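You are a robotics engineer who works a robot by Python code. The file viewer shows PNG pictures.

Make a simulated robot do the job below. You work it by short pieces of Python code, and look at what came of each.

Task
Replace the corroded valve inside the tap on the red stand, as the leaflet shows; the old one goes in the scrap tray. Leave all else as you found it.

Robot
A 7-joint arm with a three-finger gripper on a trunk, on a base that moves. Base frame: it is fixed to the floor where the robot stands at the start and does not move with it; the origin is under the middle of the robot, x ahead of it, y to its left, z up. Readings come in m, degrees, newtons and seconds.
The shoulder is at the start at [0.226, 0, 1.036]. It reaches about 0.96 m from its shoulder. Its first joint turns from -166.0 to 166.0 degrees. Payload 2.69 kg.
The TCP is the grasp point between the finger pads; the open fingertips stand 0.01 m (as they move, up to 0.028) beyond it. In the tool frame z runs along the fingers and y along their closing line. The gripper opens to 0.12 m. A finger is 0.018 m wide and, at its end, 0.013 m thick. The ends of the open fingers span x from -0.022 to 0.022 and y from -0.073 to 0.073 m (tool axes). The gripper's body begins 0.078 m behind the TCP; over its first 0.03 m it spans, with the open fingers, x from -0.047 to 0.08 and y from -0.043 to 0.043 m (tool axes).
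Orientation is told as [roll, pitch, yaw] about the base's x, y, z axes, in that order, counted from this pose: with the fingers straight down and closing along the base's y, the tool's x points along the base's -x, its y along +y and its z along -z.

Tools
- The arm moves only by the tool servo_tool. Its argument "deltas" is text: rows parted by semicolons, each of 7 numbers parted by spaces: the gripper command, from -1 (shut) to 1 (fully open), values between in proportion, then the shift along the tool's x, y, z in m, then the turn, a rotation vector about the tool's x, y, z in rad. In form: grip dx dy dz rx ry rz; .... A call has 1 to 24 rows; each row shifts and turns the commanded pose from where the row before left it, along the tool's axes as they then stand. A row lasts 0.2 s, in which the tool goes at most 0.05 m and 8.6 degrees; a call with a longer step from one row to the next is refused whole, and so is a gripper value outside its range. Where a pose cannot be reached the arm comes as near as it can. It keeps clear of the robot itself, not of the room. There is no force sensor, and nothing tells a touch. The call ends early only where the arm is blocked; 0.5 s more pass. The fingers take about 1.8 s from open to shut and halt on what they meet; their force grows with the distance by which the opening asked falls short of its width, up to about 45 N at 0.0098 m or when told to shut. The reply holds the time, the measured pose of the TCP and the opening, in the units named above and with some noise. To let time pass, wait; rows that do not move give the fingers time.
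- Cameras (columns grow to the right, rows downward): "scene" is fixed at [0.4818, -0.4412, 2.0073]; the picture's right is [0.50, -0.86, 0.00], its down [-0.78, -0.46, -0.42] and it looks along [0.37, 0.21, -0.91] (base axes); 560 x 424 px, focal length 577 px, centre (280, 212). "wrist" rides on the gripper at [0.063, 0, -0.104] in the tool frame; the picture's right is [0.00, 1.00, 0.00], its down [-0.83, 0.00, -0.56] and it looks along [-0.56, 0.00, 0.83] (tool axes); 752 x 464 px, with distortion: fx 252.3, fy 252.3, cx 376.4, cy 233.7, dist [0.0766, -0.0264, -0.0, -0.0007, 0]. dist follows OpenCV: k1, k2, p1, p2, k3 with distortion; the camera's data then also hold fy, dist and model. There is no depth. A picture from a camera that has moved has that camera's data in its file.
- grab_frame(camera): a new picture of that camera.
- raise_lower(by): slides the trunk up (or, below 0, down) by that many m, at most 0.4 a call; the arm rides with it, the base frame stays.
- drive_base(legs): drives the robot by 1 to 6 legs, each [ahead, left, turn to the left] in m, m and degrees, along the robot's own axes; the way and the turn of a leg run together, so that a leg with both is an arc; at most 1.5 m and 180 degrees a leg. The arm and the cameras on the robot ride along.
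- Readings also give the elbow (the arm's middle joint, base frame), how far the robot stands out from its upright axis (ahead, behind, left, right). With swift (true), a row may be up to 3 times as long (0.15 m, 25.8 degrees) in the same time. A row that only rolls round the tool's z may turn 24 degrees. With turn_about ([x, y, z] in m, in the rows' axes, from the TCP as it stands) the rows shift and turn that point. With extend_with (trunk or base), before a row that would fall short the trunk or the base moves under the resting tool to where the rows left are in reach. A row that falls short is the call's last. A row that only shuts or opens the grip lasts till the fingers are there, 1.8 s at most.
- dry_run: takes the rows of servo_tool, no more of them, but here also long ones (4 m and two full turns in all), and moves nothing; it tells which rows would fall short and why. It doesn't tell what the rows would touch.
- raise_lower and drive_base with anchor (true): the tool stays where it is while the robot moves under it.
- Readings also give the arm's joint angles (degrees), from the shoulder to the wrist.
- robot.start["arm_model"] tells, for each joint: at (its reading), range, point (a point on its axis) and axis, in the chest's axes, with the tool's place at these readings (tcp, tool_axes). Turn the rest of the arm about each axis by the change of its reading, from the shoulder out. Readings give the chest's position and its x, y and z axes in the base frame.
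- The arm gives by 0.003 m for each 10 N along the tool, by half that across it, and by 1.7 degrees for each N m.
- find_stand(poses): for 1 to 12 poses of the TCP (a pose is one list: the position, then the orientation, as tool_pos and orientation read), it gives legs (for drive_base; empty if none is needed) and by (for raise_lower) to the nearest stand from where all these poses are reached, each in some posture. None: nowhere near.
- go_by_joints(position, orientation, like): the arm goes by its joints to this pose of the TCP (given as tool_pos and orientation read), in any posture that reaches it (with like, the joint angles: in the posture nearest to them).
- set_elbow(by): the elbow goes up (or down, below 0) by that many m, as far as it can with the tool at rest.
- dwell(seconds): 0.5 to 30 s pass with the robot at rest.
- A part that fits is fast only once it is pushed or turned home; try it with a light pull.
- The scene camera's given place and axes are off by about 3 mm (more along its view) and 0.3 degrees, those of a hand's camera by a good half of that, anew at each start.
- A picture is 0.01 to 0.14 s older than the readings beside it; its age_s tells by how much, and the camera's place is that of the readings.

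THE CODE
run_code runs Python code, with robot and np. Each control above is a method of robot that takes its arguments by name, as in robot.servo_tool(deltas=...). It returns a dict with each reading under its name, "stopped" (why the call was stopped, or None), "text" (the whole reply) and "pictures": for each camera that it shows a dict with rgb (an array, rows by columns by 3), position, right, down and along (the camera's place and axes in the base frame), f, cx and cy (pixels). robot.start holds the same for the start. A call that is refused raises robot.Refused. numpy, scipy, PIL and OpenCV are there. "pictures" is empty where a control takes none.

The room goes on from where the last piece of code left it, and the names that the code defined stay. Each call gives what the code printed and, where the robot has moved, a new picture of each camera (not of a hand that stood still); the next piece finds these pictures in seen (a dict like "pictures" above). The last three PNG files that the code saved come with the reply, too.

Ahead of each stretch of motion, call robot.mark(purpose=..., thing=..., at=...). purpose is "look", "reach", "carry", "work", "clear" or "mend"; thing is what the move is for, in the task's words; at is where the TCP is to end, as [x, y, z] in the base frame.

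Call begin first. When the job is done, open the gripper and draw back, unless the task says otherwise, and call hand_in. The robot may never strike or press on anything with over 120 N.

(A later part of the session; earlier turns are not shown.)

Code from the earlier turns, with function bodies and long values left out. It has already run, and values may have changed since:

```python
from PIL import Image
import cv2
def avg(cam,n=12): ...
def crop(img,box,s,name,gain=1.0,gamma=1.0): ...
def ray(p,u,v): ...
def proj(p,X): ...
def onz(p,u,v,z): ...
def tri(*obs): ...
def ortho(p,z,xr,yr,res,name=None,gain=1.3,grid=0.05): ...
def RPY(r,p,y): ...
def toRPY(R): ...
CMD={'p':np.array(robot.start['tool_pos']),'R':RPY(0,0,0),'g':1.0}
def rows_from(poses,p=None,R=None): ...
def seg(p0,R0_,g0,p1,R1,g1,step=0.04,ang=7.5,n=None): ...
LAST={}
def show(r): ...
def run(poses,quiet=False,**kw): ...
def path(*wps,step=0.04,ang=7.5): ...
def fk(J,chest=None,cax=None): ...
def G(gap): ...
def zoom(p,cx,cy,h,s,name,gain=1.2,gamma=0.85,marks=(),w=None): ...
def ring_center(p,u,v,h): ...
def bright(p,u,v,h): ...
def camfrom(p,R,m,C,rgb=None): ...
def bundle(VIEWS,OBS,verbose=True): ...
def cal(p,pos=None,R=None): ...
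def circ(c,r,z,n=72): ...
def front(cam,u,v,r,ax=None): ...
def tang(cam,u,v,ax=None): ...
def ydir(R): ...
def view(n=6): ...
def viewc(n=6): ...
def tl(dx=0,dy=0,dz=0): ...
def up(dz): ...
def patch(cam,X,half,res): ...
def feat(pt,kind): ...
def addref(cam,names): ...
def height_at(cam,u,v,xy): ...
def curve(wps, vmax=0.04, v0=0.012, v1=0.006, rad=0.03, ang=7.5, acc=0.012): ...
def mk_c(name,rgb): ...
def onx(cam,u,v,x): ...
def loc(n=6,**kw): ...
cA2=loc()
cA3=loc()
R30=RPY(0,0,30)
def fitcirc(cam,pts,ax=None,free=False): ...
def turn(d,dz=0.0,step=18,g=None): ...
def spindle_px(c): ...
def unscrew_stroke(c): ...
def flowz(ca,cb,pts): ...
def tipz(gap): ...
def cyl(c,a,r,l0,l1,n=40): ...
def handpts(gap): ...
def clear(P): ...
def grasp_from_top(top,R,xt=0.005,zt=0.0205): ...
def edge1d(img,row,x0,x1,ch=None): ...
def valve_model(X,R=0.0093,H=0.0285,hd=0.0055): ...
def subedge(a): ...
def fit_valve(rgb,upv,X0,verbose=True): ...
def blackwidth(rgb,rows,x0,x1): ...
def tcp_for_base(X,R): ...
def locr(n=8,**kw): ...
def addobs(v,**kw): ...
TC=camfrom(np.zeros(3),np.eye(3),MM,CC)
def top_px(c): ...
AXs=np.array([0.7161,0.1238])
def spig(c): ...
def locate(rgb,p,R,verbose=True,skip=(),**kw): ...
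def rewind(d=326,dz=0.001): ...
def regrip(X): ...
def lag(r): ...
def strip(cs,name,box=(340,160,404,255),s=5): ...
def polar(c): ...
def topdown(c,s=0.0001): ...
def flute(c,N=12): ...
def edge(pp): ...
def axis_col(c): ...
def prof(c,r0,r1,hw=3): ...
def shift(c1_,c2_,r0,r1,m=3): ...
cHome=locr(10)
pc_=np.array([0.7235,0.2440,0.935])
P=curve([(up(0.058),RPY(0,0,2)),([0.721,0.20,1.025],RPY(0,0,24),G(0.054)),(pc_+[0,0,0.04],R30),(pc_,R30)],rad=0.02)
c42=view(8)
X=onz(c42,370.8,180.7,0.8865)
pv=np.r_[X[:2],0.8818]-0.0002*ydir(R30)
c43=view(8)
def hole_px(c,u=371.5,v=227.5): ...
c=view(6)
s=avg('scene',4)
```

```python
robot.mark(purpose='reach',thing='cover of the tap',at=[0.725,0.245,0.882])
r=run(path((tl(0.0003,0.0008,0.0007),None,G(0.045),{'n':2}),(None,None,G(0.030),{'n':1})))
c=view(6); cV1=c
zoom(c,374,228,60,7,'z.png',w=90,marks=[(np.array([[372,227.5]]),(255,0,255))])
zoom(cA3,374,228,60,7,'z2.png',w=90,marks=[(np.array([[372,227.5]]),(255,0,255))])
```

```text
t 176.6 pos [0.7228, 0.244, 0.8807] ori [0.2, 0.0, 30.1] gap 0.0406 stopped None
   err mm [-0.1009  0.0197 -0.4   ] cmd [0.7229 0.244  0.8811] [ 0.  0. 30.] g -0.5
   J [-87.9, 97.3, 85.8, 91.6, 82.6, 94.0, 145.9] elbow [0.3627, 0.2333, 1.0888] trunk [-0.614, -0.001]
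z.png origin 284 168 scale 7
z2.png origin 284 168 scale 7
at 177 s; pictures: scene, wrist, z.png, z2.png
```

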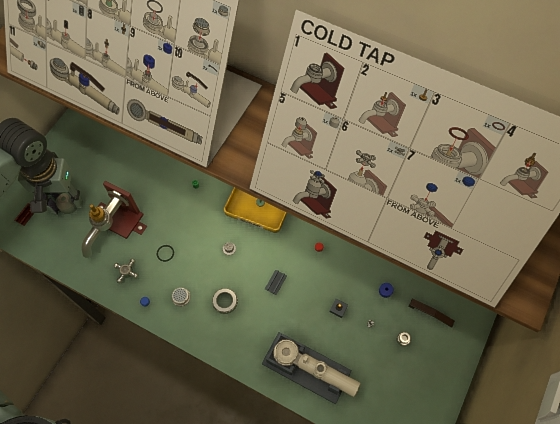

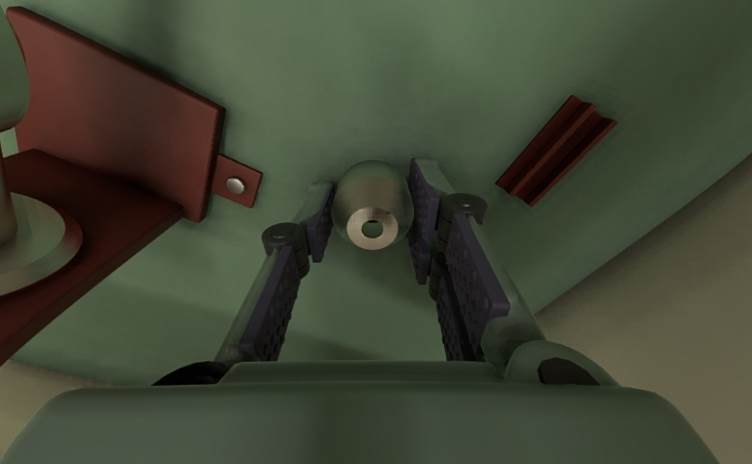

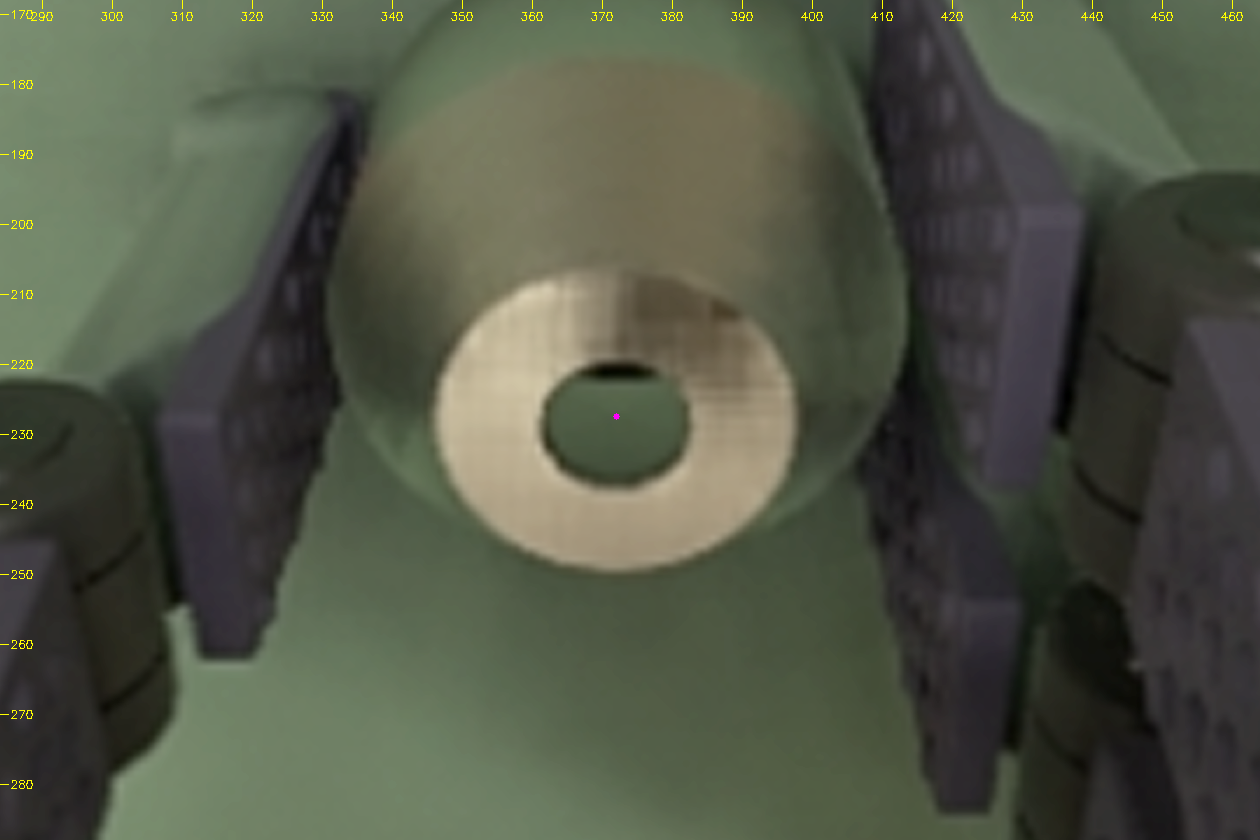

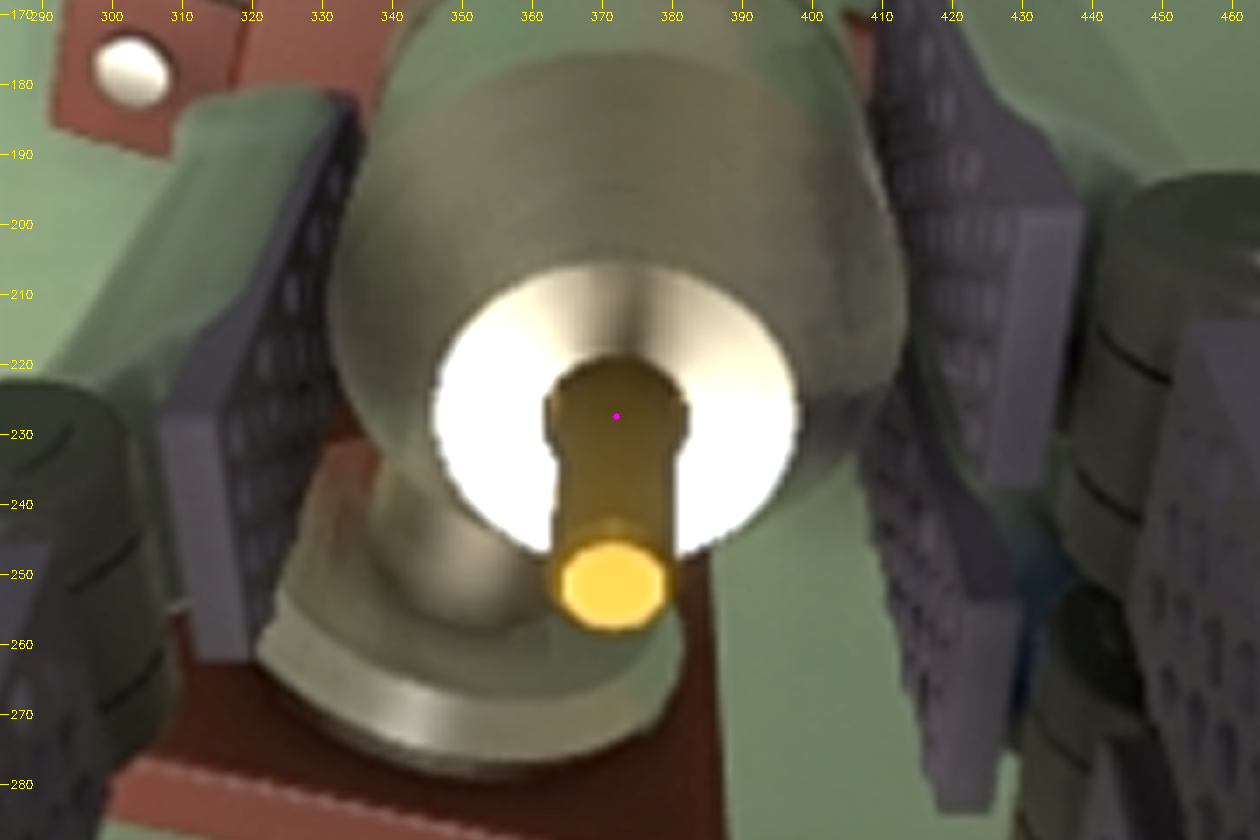

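```python
R20=RPY(0,0,20)
robot.mark(purpose='carry',thing='cover of the tap',at=[0.716,0.124,0.965])
ps=curve([((0.7229,0.244,0.93),None,None),((0.719,0.215,1.04),RPY(0,0,25),None),((AXs[0],AXs[1],1.04),R20,None),((AXs[0],AXs[1],1.026),R20,None)],vmax=0.035,rad=0.04)
print(len(ps))
r=run(ps)
L=locr(8); print(L['tp'],toRPY(L['tR']))
c=view(6)
zoom(c,374,215,60,7,'z.png',w=90,marks=[(np.array([[372,228.5]]),(255,0,255))])
```

```text
10
t 179.0 pos [0.7164, 0.1221, 1.0272] ori [-0.1, 0.0, 20.2] gap 0.0406 stopped None
   err mm [ 0.3 -1.7  1.2] cmd [0.7161 0.1238 1.026 ] [ 0.  0. 20.] g -0.5
   J [-84.5, 108.4, 71.9, 99.4, 68.1, 103.8, 139.4] elbow [0.3826, 0.2117, 1.1643] trunk [-0.614, -0.001]
loc [0.7168 0.1218 1.0266] [-0.06  0.06 20.21] d mm [ 0.4 -0.3 -0.6] [('oring', 0.99, 0.1), ('ear', 1.0, 0.0), ('baseFR', 1.0, 0.1), ('baseFL', 0.99, 0.1), ('green', 0.96, 0.1)]
[0.7168 0.1218 1.0266] [-0.0609  0.056  20.2093]
z.png origin 284 155 scale 7
at 179 s; pictures: scene, wrist, z.png
```

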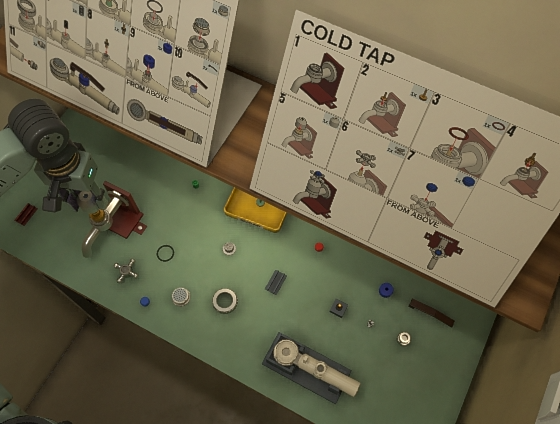

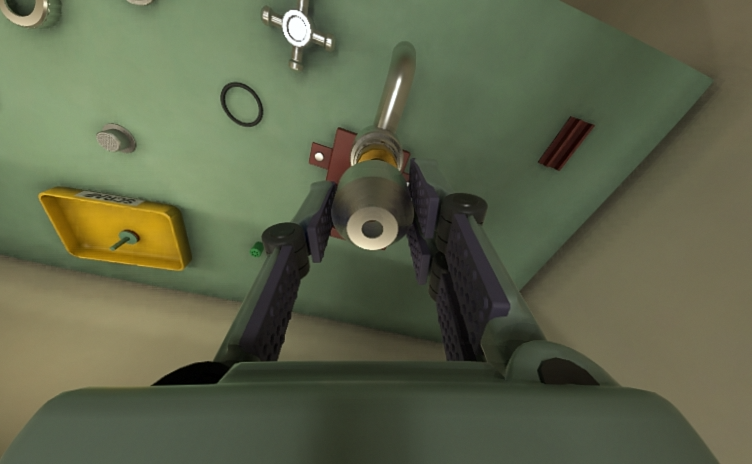

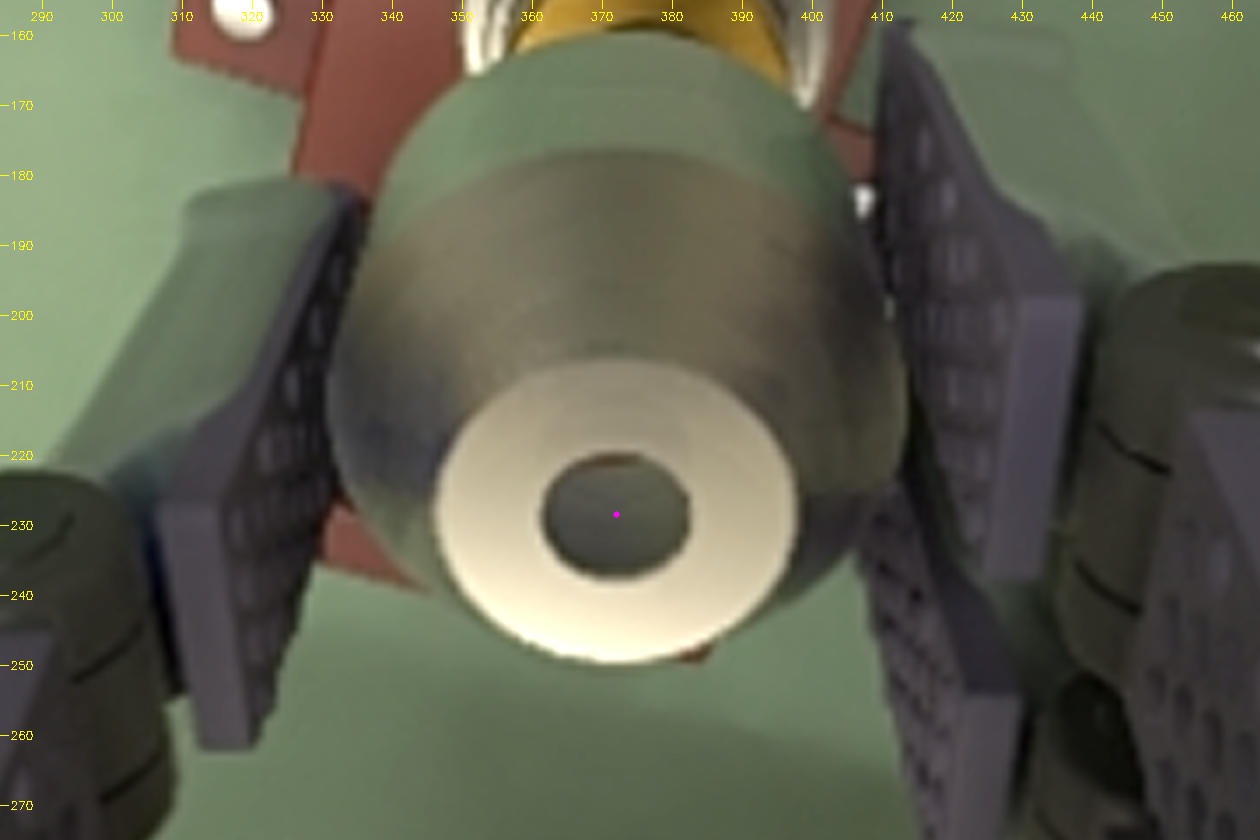

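```python
print(TC); print(cA3.keys())
for zt in [-0.005,-0.006,-0.007]:
    print(zt,onz(TC,372,228.5,zt),onz(TC,372,227.5,zt))
```

```text
{'f': 252.3, 'fy': 252.3, 'cx': 376.4, 'cy': 233.7, 'dist': array([ 0.0766, -0.0264,  0.    , -0.0007,  0.    ]), 'position': array([ 0.0621,  0.002 , -0.1017]), 'right': array([ 0.0054,  1.    , -0.0009]), 'down': array([-0.8302,  0.004 , -0.5574]), 'along': array([-0.5574,  0.0038,  0.8302]), 'rgb': None}
dict_keys(['f', 'fy', 'cx', 'cy', 'dist', 'position', 'right', 'down', 'along', 'rgb', 'tp', 'tR'])
-0.005 [-0.      0.0004 -0.005 ] [ 0.0005  0.0004 -0.005 ]
-0.006 [ 0.0006  0.0004 -0.006 ] [ 0.0012  0.0004 -0.006 ]
-0.007 [ 0.0013  0.0004 -0.007 ] [ 0.0018  0.0004 -0.007 ]
at 179 s; pictures: none, as the robot has not moved
```

```python
print(cA3['tp'],toRPY(cA3['tR']))
print(onz(cA3,372,227.5,0.970),onz(cA3,371.7,251.5,0.9875))
# size of top face ellipse in both pictures
def top_fit(c,thr=None):
    a=c['rgb'].astype(float); Y=a.mean(2)
    pts=[]
    for t in np.linspace(0,2*np.pi,72,endpoint=False):
        rs=np.linspace(0.8,1.25,60); u=372+25.8*rs*np.cos(t); v=228+21.5*rs*np.sin(t)
        val=cv2.remap(Y.astype(np.float32),u.astype(np.float32)[None],v.astype(np.float32)[None],cv2.INTER_LINEAR)[0]
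        g=-np.gradient(val); k=np.argmax(np.convolve(g,np.ones(5)/5,'same')); 
        if g[k]>0.8: pts.append((u[k],v[k]))
    pts=np.array(pts,np.float32); e=cv2.fitEllipse(pts); return e,len(pts)
print(top_fit(c),top_fit(cV1),top_fit(cA3))
# predicted body silhouette
cL=L
for z,rr in [(0.933,0.0205),(0.954,0.0145)]:
    pass
th=np.linspace(0,2*np.pi,90)
def ring(z,rr,ax=AXs): return np.c_[ax[0]+rr*np.cos(th),ax[1]+rr*np.sin(th),np.full_like(th,z)]
zoom(L,376,150,35,12,'z.png',w=50,marks=[(proj(L,ring(0.954,0.0145)),(255,0,255)),(proj(L,ring(0.941,0.0145)),(0,255,255)),(proj(L,ring(0.933,0.020)),(255,0,0))])
```

```text
[0.7159 0.1224 0.9653] [ 0.4209  0.0926 20.0882]
[0.7154 0.1226 0.97  ] [0.7156 0.1227 0.9875]
(((371.9790344238281, 227.8440704345703), (43.24064254760742, 51.4109001159668), 90.76239776611328), 72) (((371.80908203125, 228.0126190185547), (42.73716354370117, 51.40964126586914), 93.36387634277344), 66) (((371.8537902832031, 227.85736083984375), (45.99235534667969, 50.574222564697266), 89.58148956298828), 69)
z.png origin 326 115 scale 12
at 179 s; pictures: z.png
```

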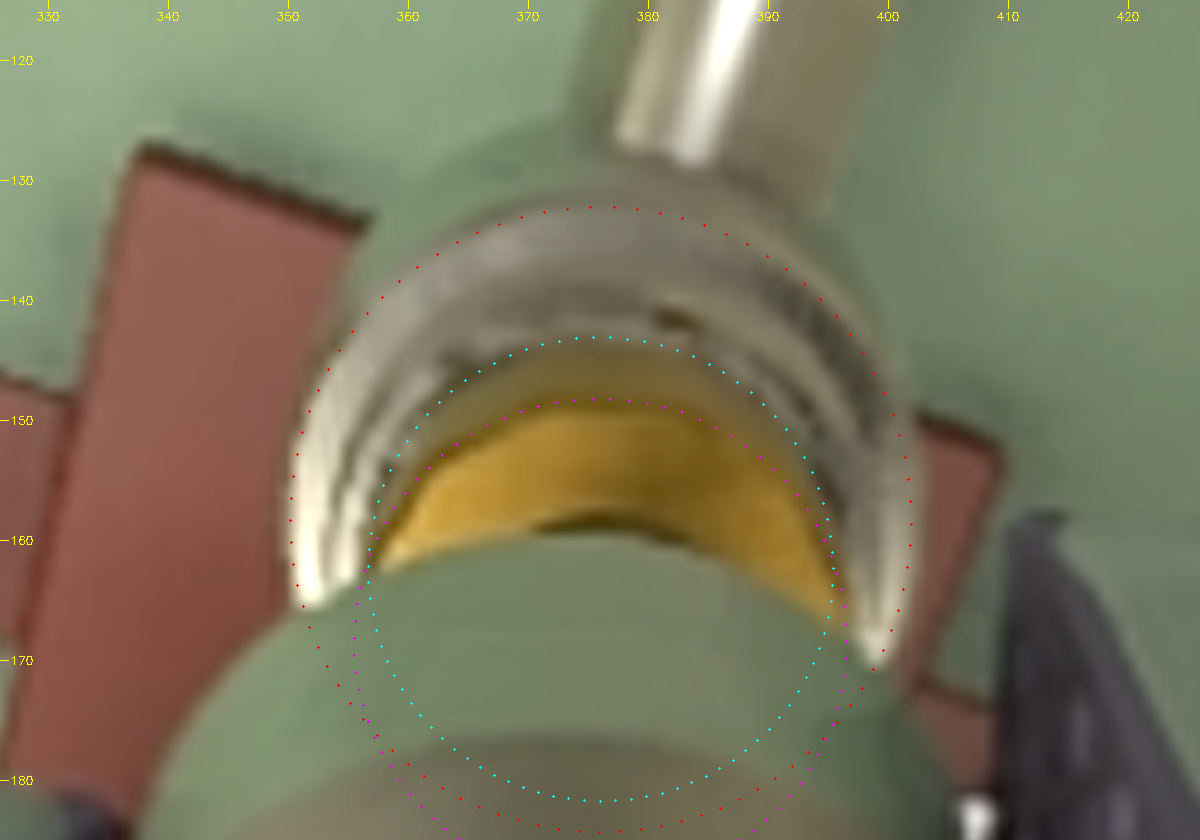

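```python
CMD['p']=L['tp'].copy()
TG=np.array([0.7165,0.1235])
r=run(path(((TG[0],TG[1],1.018),None,None,{'n':1}),((TG[0],TG[1],0.996),None,None,{'n':2}),((TG[0],TG[1],0.9895),None,None,{'n':1})))
L=locr(8); print(L['tp'],toRPY(L['tR']))
zoom(L,374,215,45,10,'z.png',w=65,marks=[(proj(L,ring(0.9875,0.0036)),(255,0,255))])
```

```text
t 180.1 pos [0.7156, 0.124, 0.9878] ori [-0.1, 0.0, 20.2] gap 0.0406 stopped None
   err mm [-0.9  0.5 -1.7] cmd [0.7165 0.1235 0.9895] [ 0.  0. 20.] g -0.5
   J [-85.6, 105.4, 74.5, 103.0, 71.1, 101.0, 138.6] elbow [0.3729, 0.2186, 1.1436] trunk [-0.614, -0.001]
loc [0.7152 0.1239 0.9877] [-0.08  0.14 20.24] d mm [-0.4 -0.1 -0.1] [('oring', 0.99, 0.2), ('ear', 0.99, 0.1), ('baseFR', 1.0, 0.3), ('baseFL', 0.95, 0.3), ('topL', 1.0, 0.2), ('green', 0.93, 0.2)]
[0.7152 0.1239 0.9877] [-0.0782  0.1352 20.2377]
z.png origin 309 170 scale 10
at 180 s; pictures: scene, wrist, z.png
```

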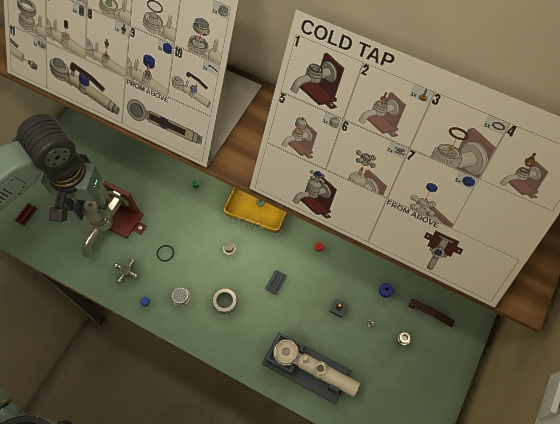

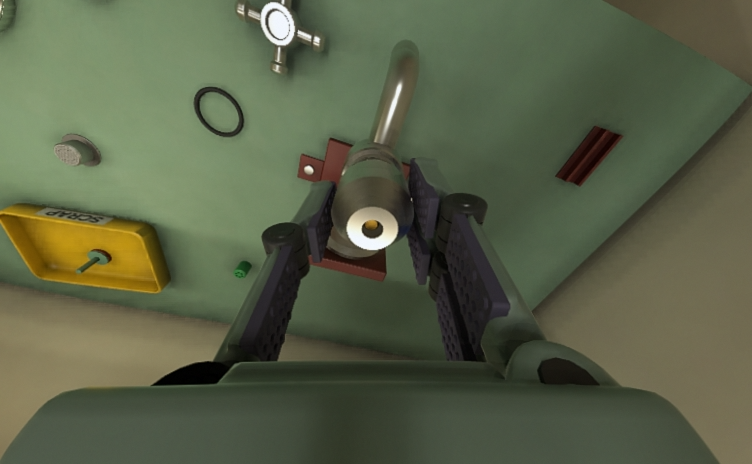

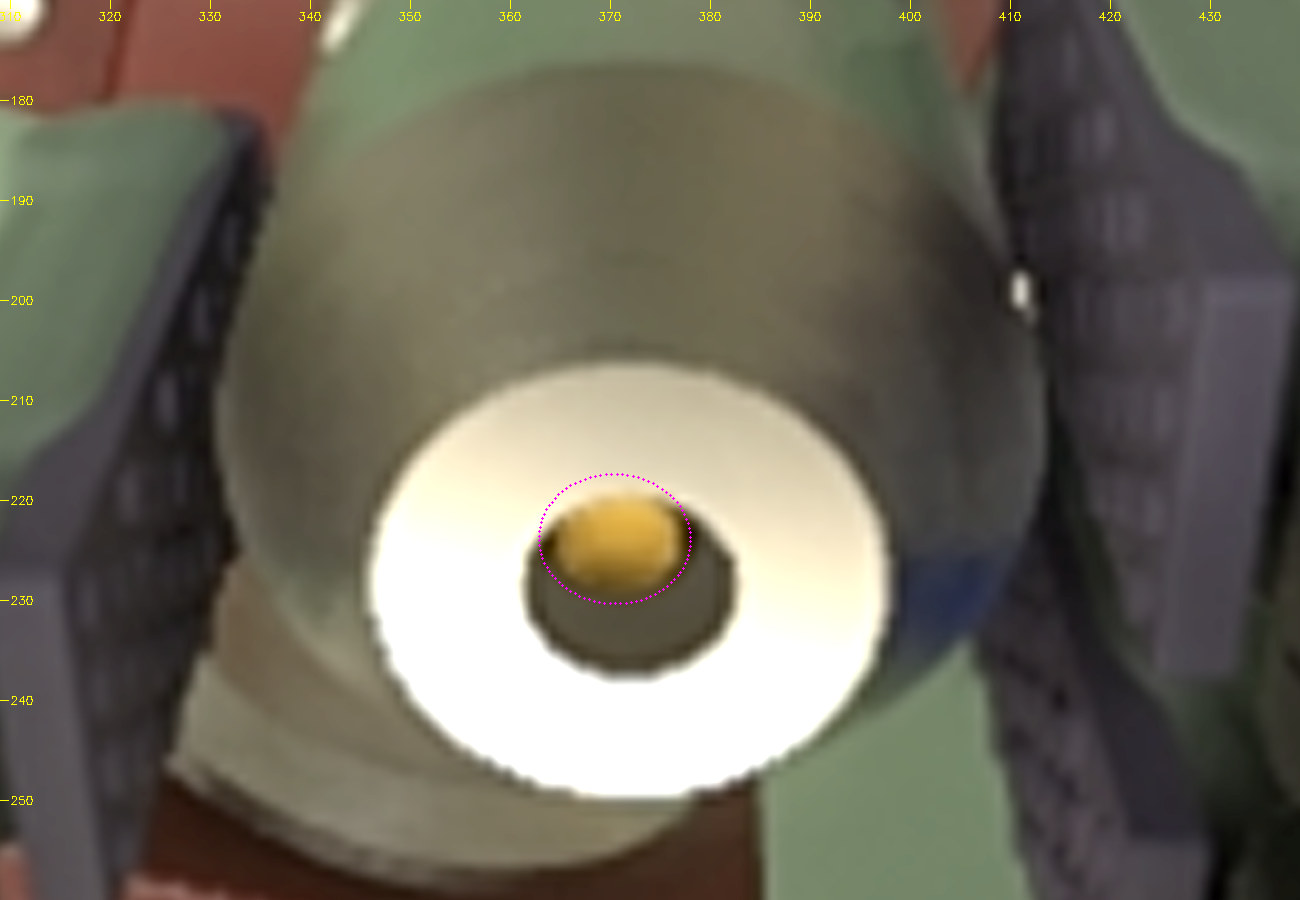

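```python
CMD['p']=L['tp'].copy()
r=run(path(((0.7160,0.1236,0.9865),None,None,{'n':1}),((0.7160,0.1236,0.979),None,None,{'n':2}),((0.7160,0.1236,0.9665),None,None,{'n':3})))
L=locr(8); print(L['tp'],toRPY(L['tR']))
zoom(L,374,228,45,10,'z.png',w=65,marks=[(proj(L,ring(0.9875,0.0036)),(255,0,255)),(np.array([[371.7,251.5]]),(0,0,255))])
```

```text
t 181.7 pos [0.7156, 0.1237, 0.9675] ori [-0.2, 0.2, 20.0] gap 0.0406 stopped None
   err mm [-0.4  0.1  1. ] cmd [0.716  0.1236 0.9665] [ 0.  0. 20.] g -0.5
   J [-85.8, 104.8, 76.8, 104.0, 71.9, 98.9, 138.7] elbow [0.3739, 0.2193, 1.1367] trunk [-0.614, -0.001]
loc [0.7163 0.1239 0.9668] [-0.26  0.16 20.03] d mm [ 0.7  0.2 -0.7] [('oring', 0.98, 0.1), ('ear', 0.92, 0.6), ('baseFR', 1.0, 0.2), ('topL', 1.0, 0.1)]
[0.7163 0.1239 0.9668] [-0.2589  0.1586 20.0283]
z.png origin 309 183 scale 10
at 182 s; pictures: scene, wrist, z.png
```

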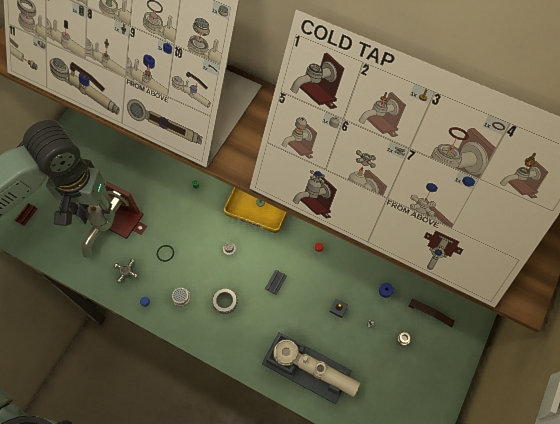

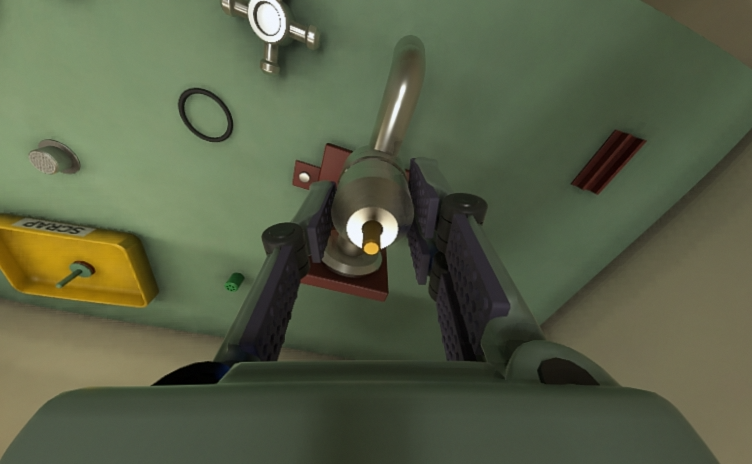

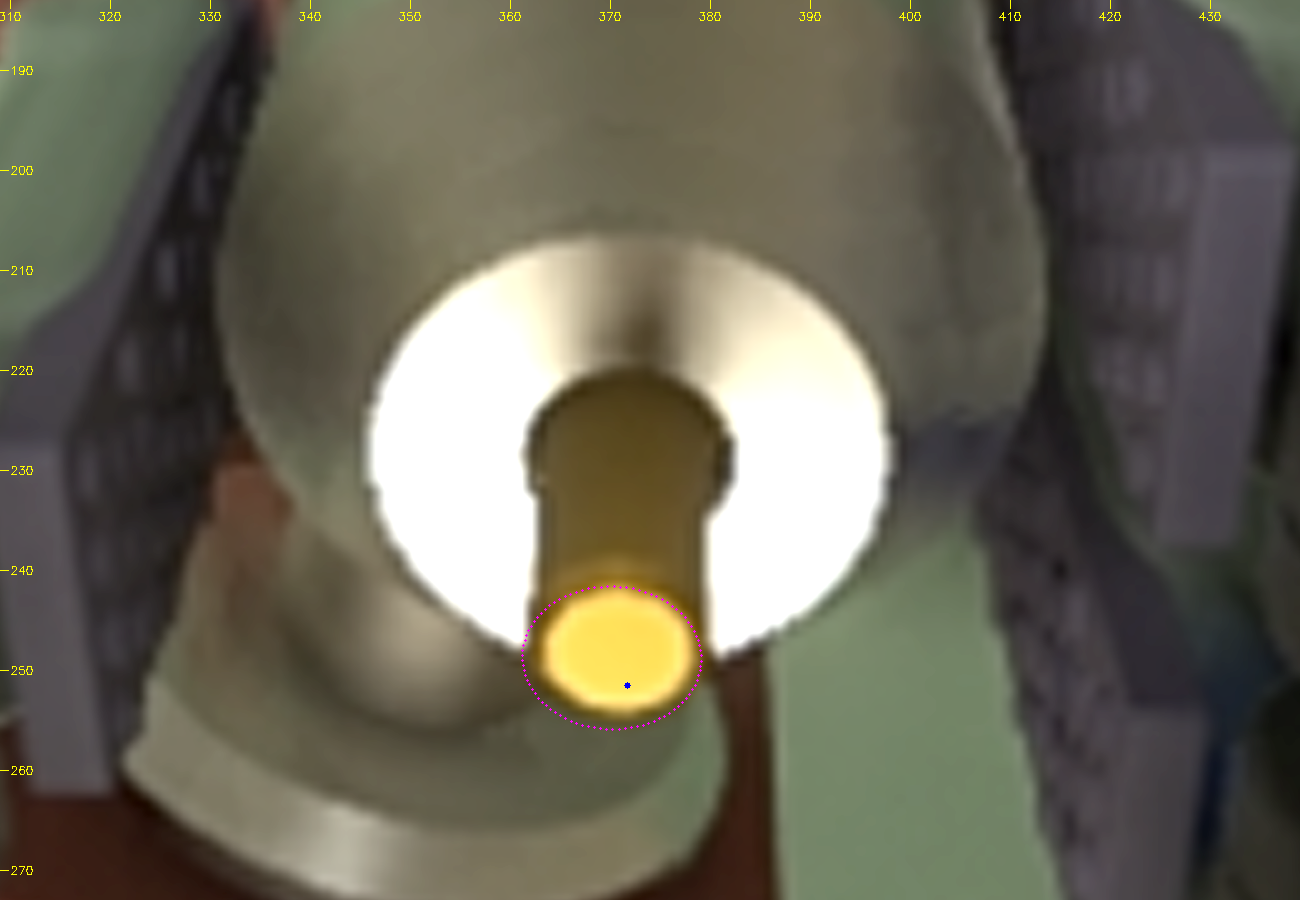

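```python
robot.mark(purpose='work',thing='cover of the tap',at=[0.716,0.1235,0.964])
r=run(path(((0.7160,0.1234,0.9590),None,None,{'n':3}),(None,None,None,{'n':1})))
L=locr(8); print(L['tp'],toRPY(L['tR']))
zoom(L,374,228,45,10,'z.png',w=65,marks=[(proj(L,ring(0.9875,0.0036)),(255,0,255)),(np.array([[371.7,251.5]]),(0,0,255))])
zoom(cA3,374,228,45,10,'z2.png',w=65,marks=[(np.array([[371.7,251.5]]),(0,0,255))])
```

```text
t 182.5 pos [0.7157, 0.124, 0.9647] ori [-0.1, 0.0, 20.0] gap 0.0406 stopped None
   err mm [-0.3  0.6  5.7] cmd [0.716  0.1234 0.959 ] [ 0.  0. 20.] g -0.5
   J [-85.7, 104.6, 77.1, 104.2, 72.4, 98.6, 138.6] elbow [0.3742, 0.2229, 1.1358] trunk [-0.614, -0.001]
loc [0.7158 0.1238 0.9645] [-0.18  0.02 19.94] d mm [ 0.1 -0.2 -0.2] [('oring', 0.98, 0.2), ('ear', 0.91, 0.7), ('baseFR', 0.99, 0.3), ('topL', 1.0, 0.1)]
[0.7158 0.1238 0.9645] [-0.1795  0.0209 19.9383]
z.png origin 309 183 scale 10
z2.png origin 309 183 scale 10
at 183 s; pictures: scene, wrist, z.png, z2.png
```

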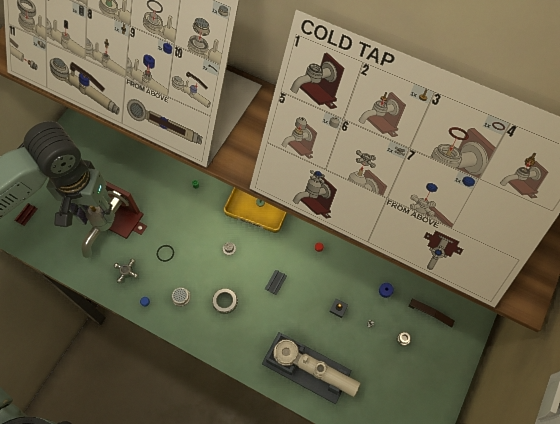

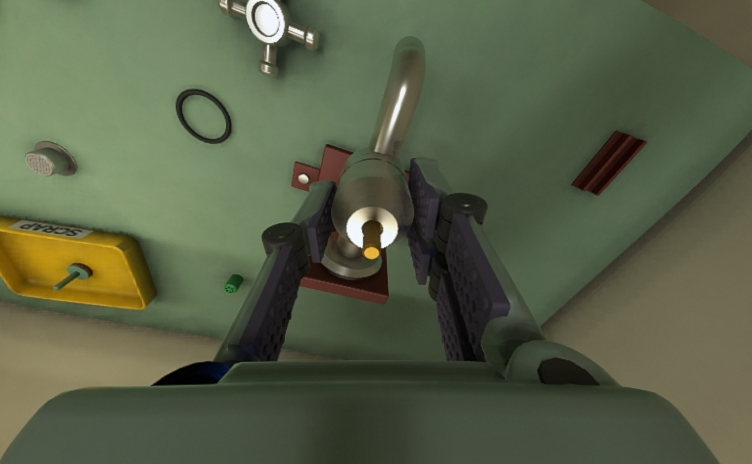

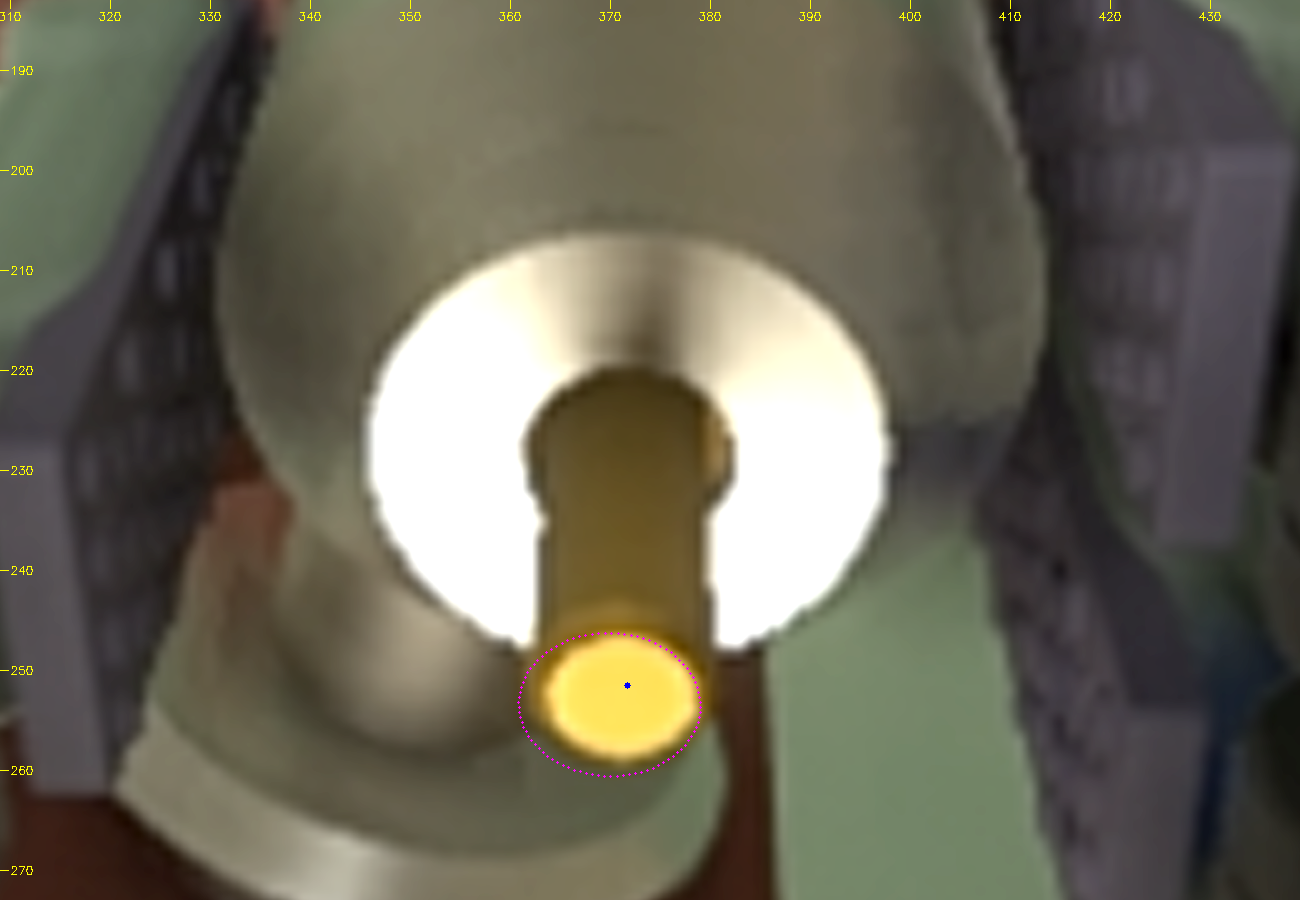

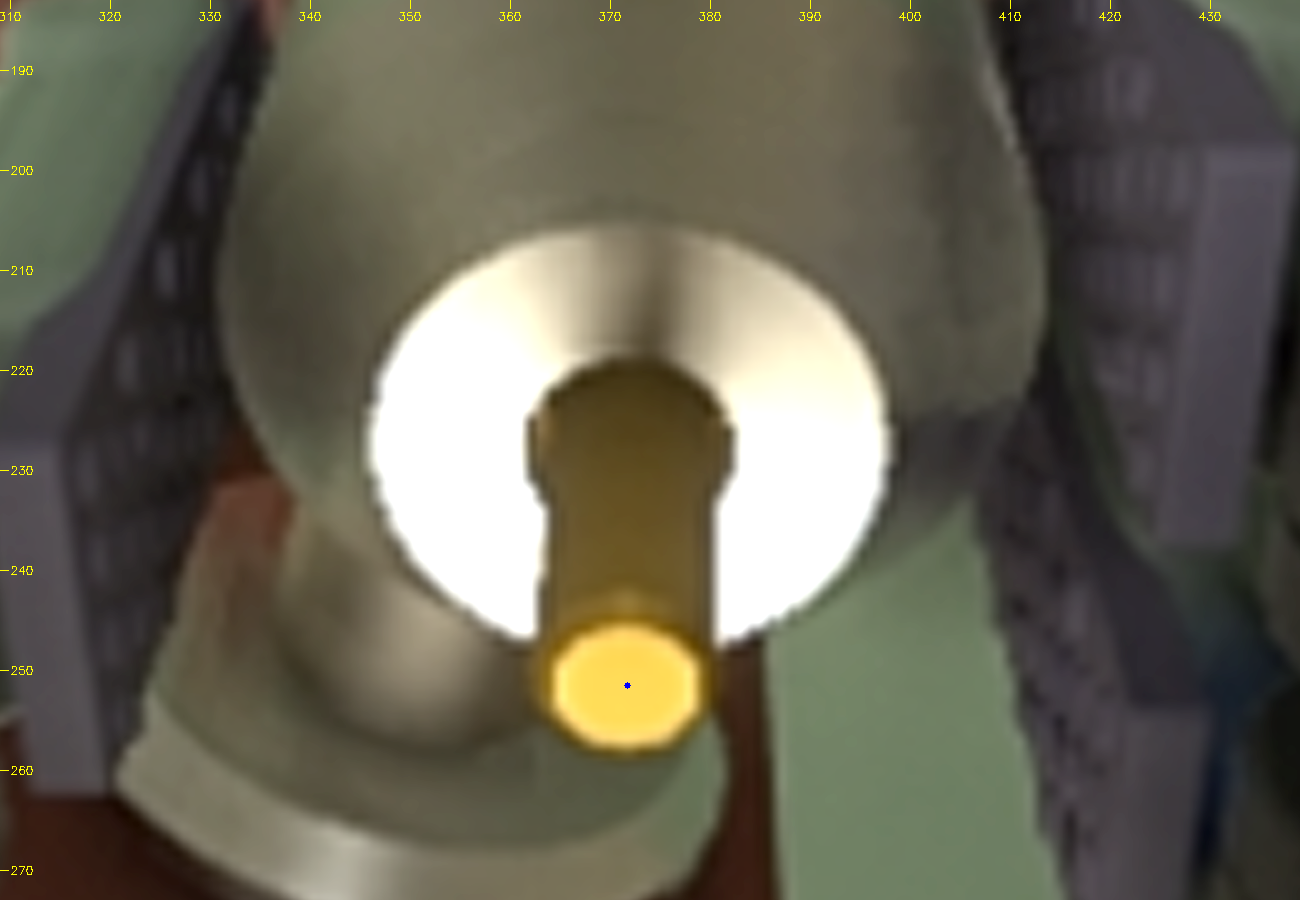

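```python
zoom(c,297,35,40,10,'z.png',w=55,gain=1.0,gamma=1.0)
zoom(cA2,373,213,75,6,'z2.png',w=100,gain=1.0,gamma=1.0)
print(c['position'])
for zz in [0.873,0.874]:
    print(onz(c,297,27.5,zz))
```

```text
z.png origin 242 -5 scale 10
z2.png origin 273 138 scale 6
[0.6574 0.1027 1.1289]
[0.661  0.0388 0.873 ]
[0.661 0.039 0.874]
at 183 s; pictures: z.png, z2.png
```

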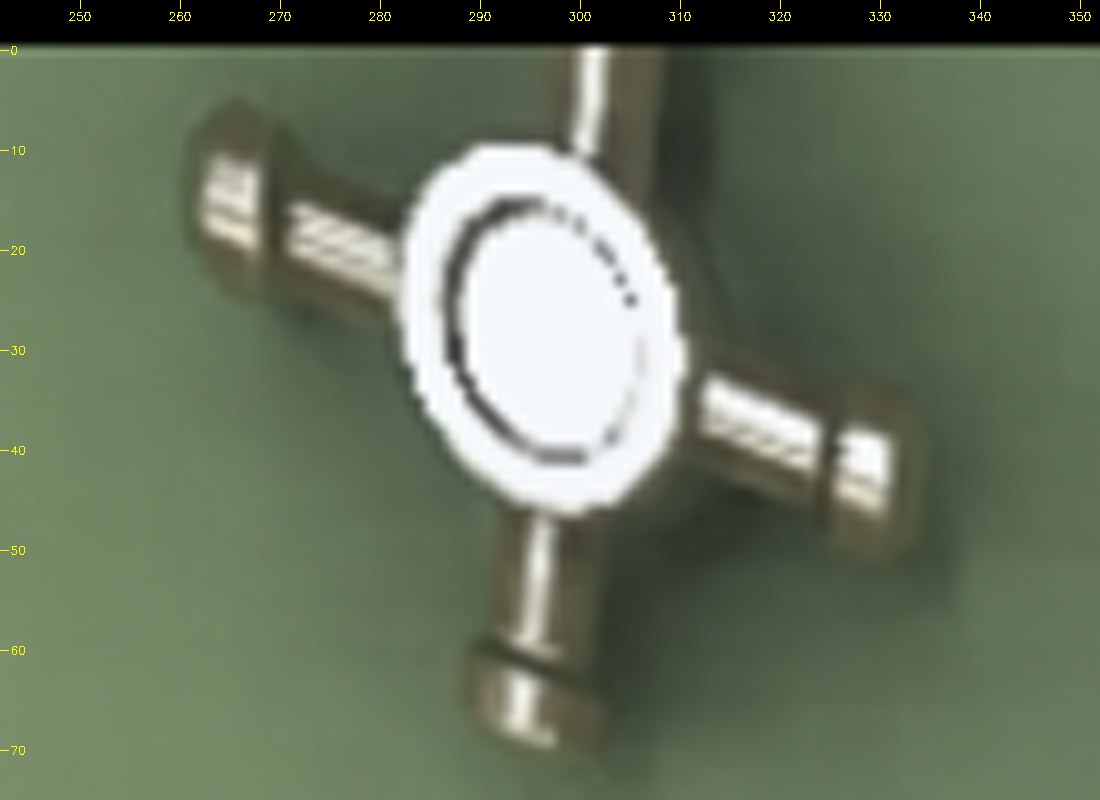

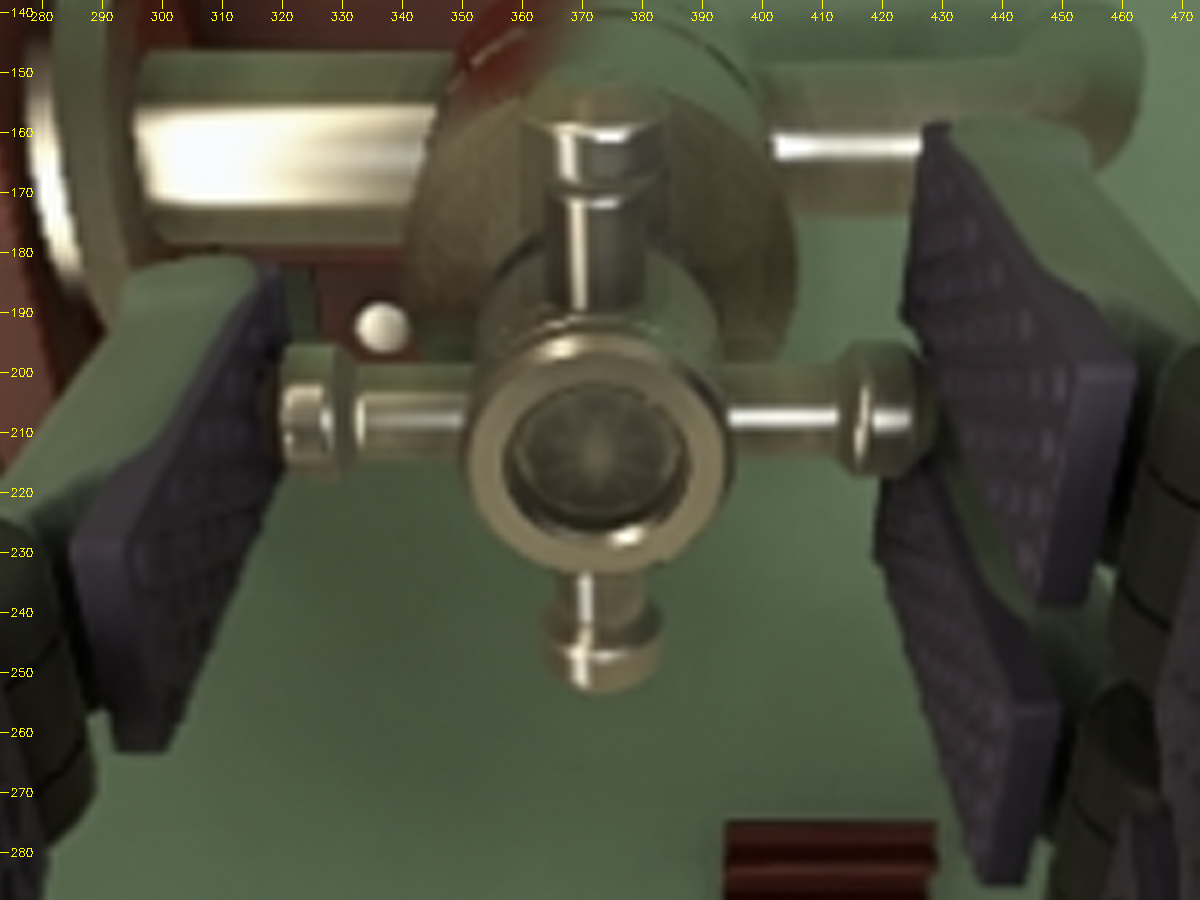

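```python
a=onz(c,264.5,15,0.868); b=onz(c,329.5,43,0.868); print(a,b,np.degrees(np.arctan2(*(b-a)[[1,0]])),(a+b)/2)
R92=RPY(0,0,92)
robot.mark(purpose='clear',thing='cover of the tap',at=[0.716,0.1235,1.02])
r=run(path((up(0.005),None,None,{'n':1}),(None,None,G(0.054),{'n':1})),quiet=True)
print(r['tool_pos'],r['finger_gap'])
CMD['p']=np.array([0.7158,0.1238,0.9645])
robot.mark(purpose='reach',thing='cross handle of the tap',at=[0.661,0.039,0.881])
ps=curve([((0.7158,0.1238,1.005),None,G(0.058)),((0.700,0.105,1.04),RPY(0,0,35),G(0.064)),((0.6612,0.0388,1.0),RPY(0,0,80),G(0.072)),((0.6612,0.0388,0.915),R92,G(0.072))],vmax=0.035,rad=0.03)
for p_,R_,g_ in ps: print(p_,toRPY(R_)[2].round(1),round((g_+1)*0.06,3))
```

```text
[0.6628 0.0132 0.868 ] [0.6611 0.0635 0.868 ] 92.01247772836591 [0.6619 0.0383 0.868 ]
[0.7165, 0.1259, 0.9648] 0.0546
[0.7158 0.1238 0.9779] 20.0 0.055
[0.7144 0.1221 1.0018] 20.0 0.058
[0.7089 0.1156 1.0202] 26.5 0.061
[0.7003 0.1043 1.0328] 33.6 0.063
[0.6945 0.0955 1.0331] 40.7 0.065
[0.689  0.0862 1.0286] 47.8 0.066
[0.6829 0.0757 1.0223] 54.9 0.068
[0.6767 0.0653 1.016 ] 62.0 0.069
[0.6709 0.0554 1.0094] 69.1 0.07
[0.6664 0.0477 1.0012] 76.2 0.071
[0.6619 0.0399 0.9826] 82.3 0.072
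[0.6612 0.0388 0.9561] 86.2 0.072
[0.6612 0.0388 0.936 ] 89.0 0.072
[0.6612 0.0388 0.9223] 91.0 0.072
[0.6612 0.0388 0.915 ] 92.0 0.072
at 183 s; pictures: scene, wrist
```

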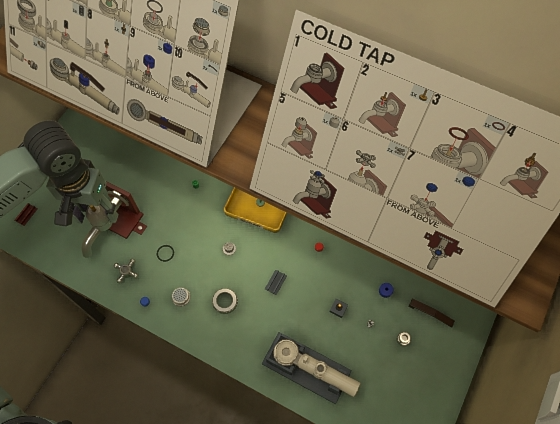

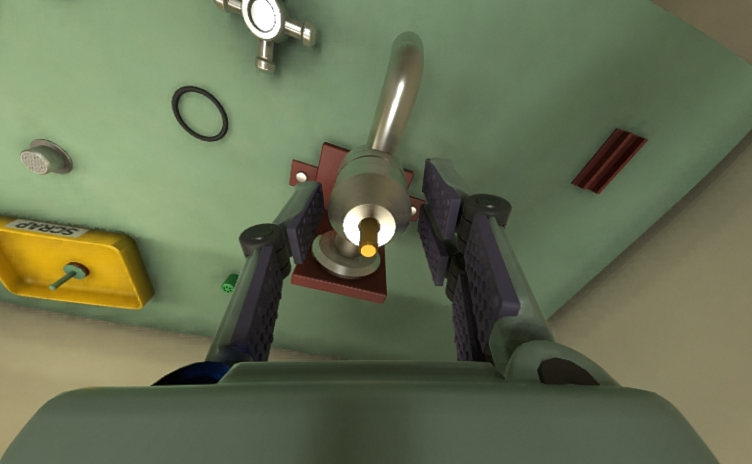

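```python
CMD['p']=np.array([0.7165,0.1255,0.9648])
ps=curve([((0.7162,0.1245,1.005),None,G(0.058)),((0.700,0.105,1.04),RPY(0,0,35),G(0.064)),((0.662,0.0383,1.0),RPY(0,0,80),G(0.072)),((0.662,0.0383,0.915),R92,G(0.072))],vmax=0.035,rad=0.03)
r=run(ps)
c=view(6)
zoom(c,374,185,60,7,'z.png',w=90,gain=1.0,gamma=1.0)
```

```text
t 186.7 pos [0.663, 0.0374, 0.9158] ori [0.2, -0.1, 91.9] gap 0.0722 stopped None
   err mm [ 1.  -0.9  0.8] cmd [0.662  0.0383 0.915 ] [ 0.  0. 92.] g 0.2
   J [-89.9, 108.4, 81.0, 124.4, 69.7, 87.0, 52.8] elbow [0.3513, 0.2185, 1.1599] trunk [-0.614, -0.001]
z.png origin 284 125 scale 7
at 187 s; pictures: scene, wrist, z.png
```

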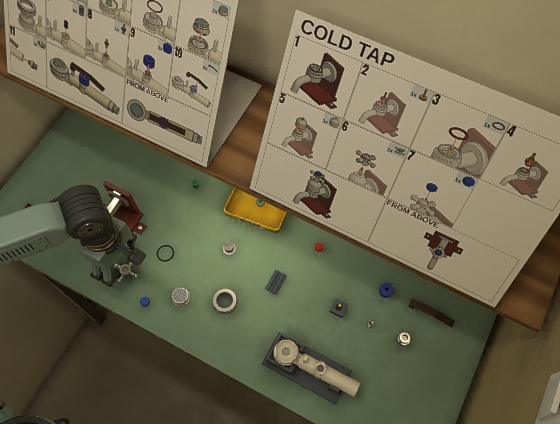

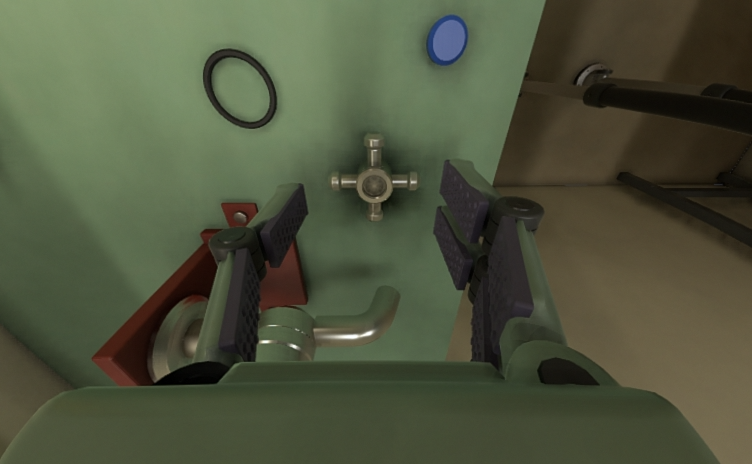

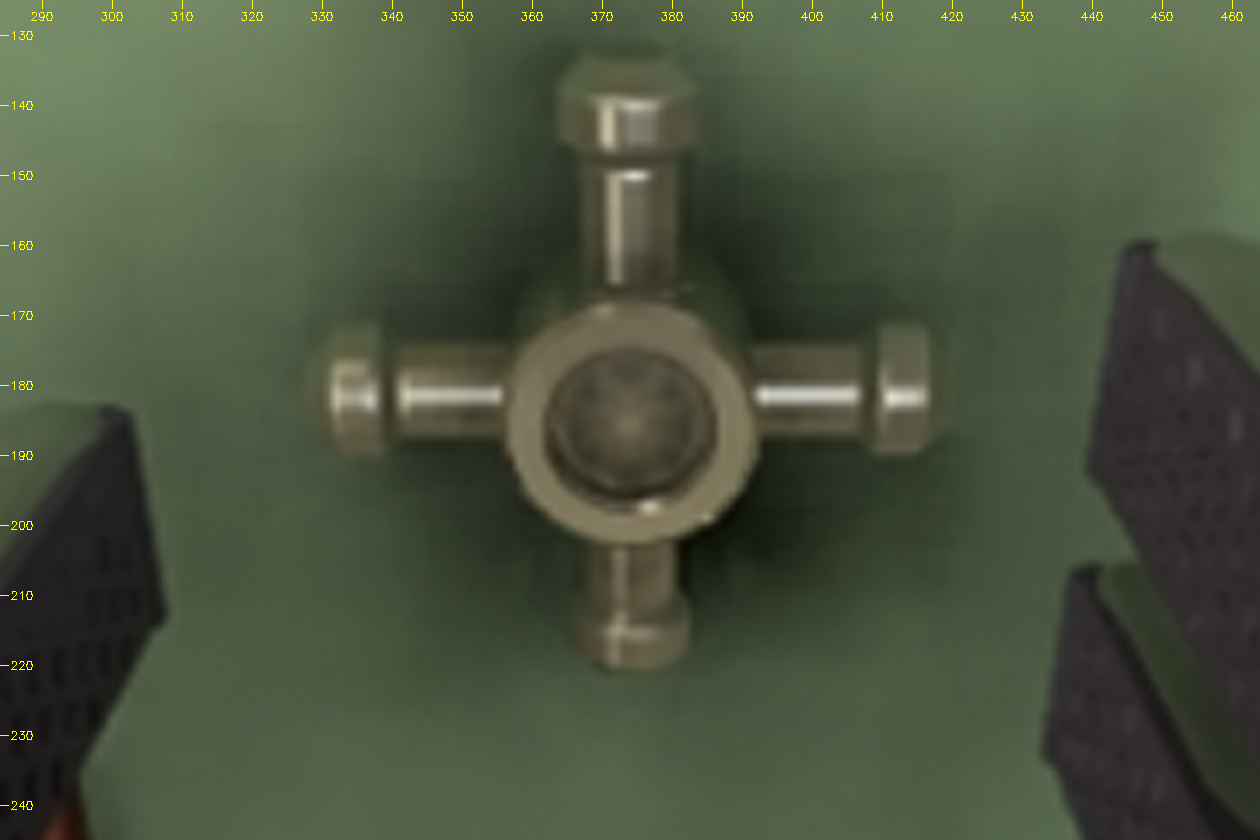

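```python
h0=onz(TC,372.8,213.5,0.0071); print('orig in hand',h0)
for zt in [0.041,0.042,0.043]: print(onz(TC,374.3,185.7,zt))
h1=onz(TC,374.3,185.7,0.042); d=h1-h0; print(d)
print('cap',onz(c,449.5,39,0.861))
CMD['p']=np.array(r['tool_pos'])
tg=tl(d[0],d[1],0.0345)
r=run(curve([(tg,None,G(0.068))],vmax=0.015,v0=0.008,v1=0.004))
c=view(6)
zoom(c,373,213,75,6,'z.png',w=100,gain=1.0,gamma=1.0,marks=[(np.array([[372.8,213.5]]),(255,0,255))])
```

```text
orig in hand [0.001  0.0006 0.0071]
[0.0011 0.0012 0.041 ]
[0.0007 0.0012 0.042 ]
[0.0002 0.0012 0.043 ]
[-0.0003  0.0005  0.0349]
cap [ 0.6279 -0.0335  0.861 ]
t 187.9 pos [0.6627, 0.0352, 0.8813] ori [0.1, 0.0, 91.9] gap 0.0685 stopped None
   err mm [ 0.2468 -2.5091  0.    ] cmd [0.6625 0.0377 0.8813] [ 0.  0. 92.] g 0.133
   J [-89.4, 106.4, 85.2, 126.2, 73.8, 84.2, 51.6] elbow [0.3555, 0.223, 1.1416] trunk [-0.614, -0.001]
z.png origin 273 138 scale 6
at 188 s; pictures: scene, wrist, z.png
```

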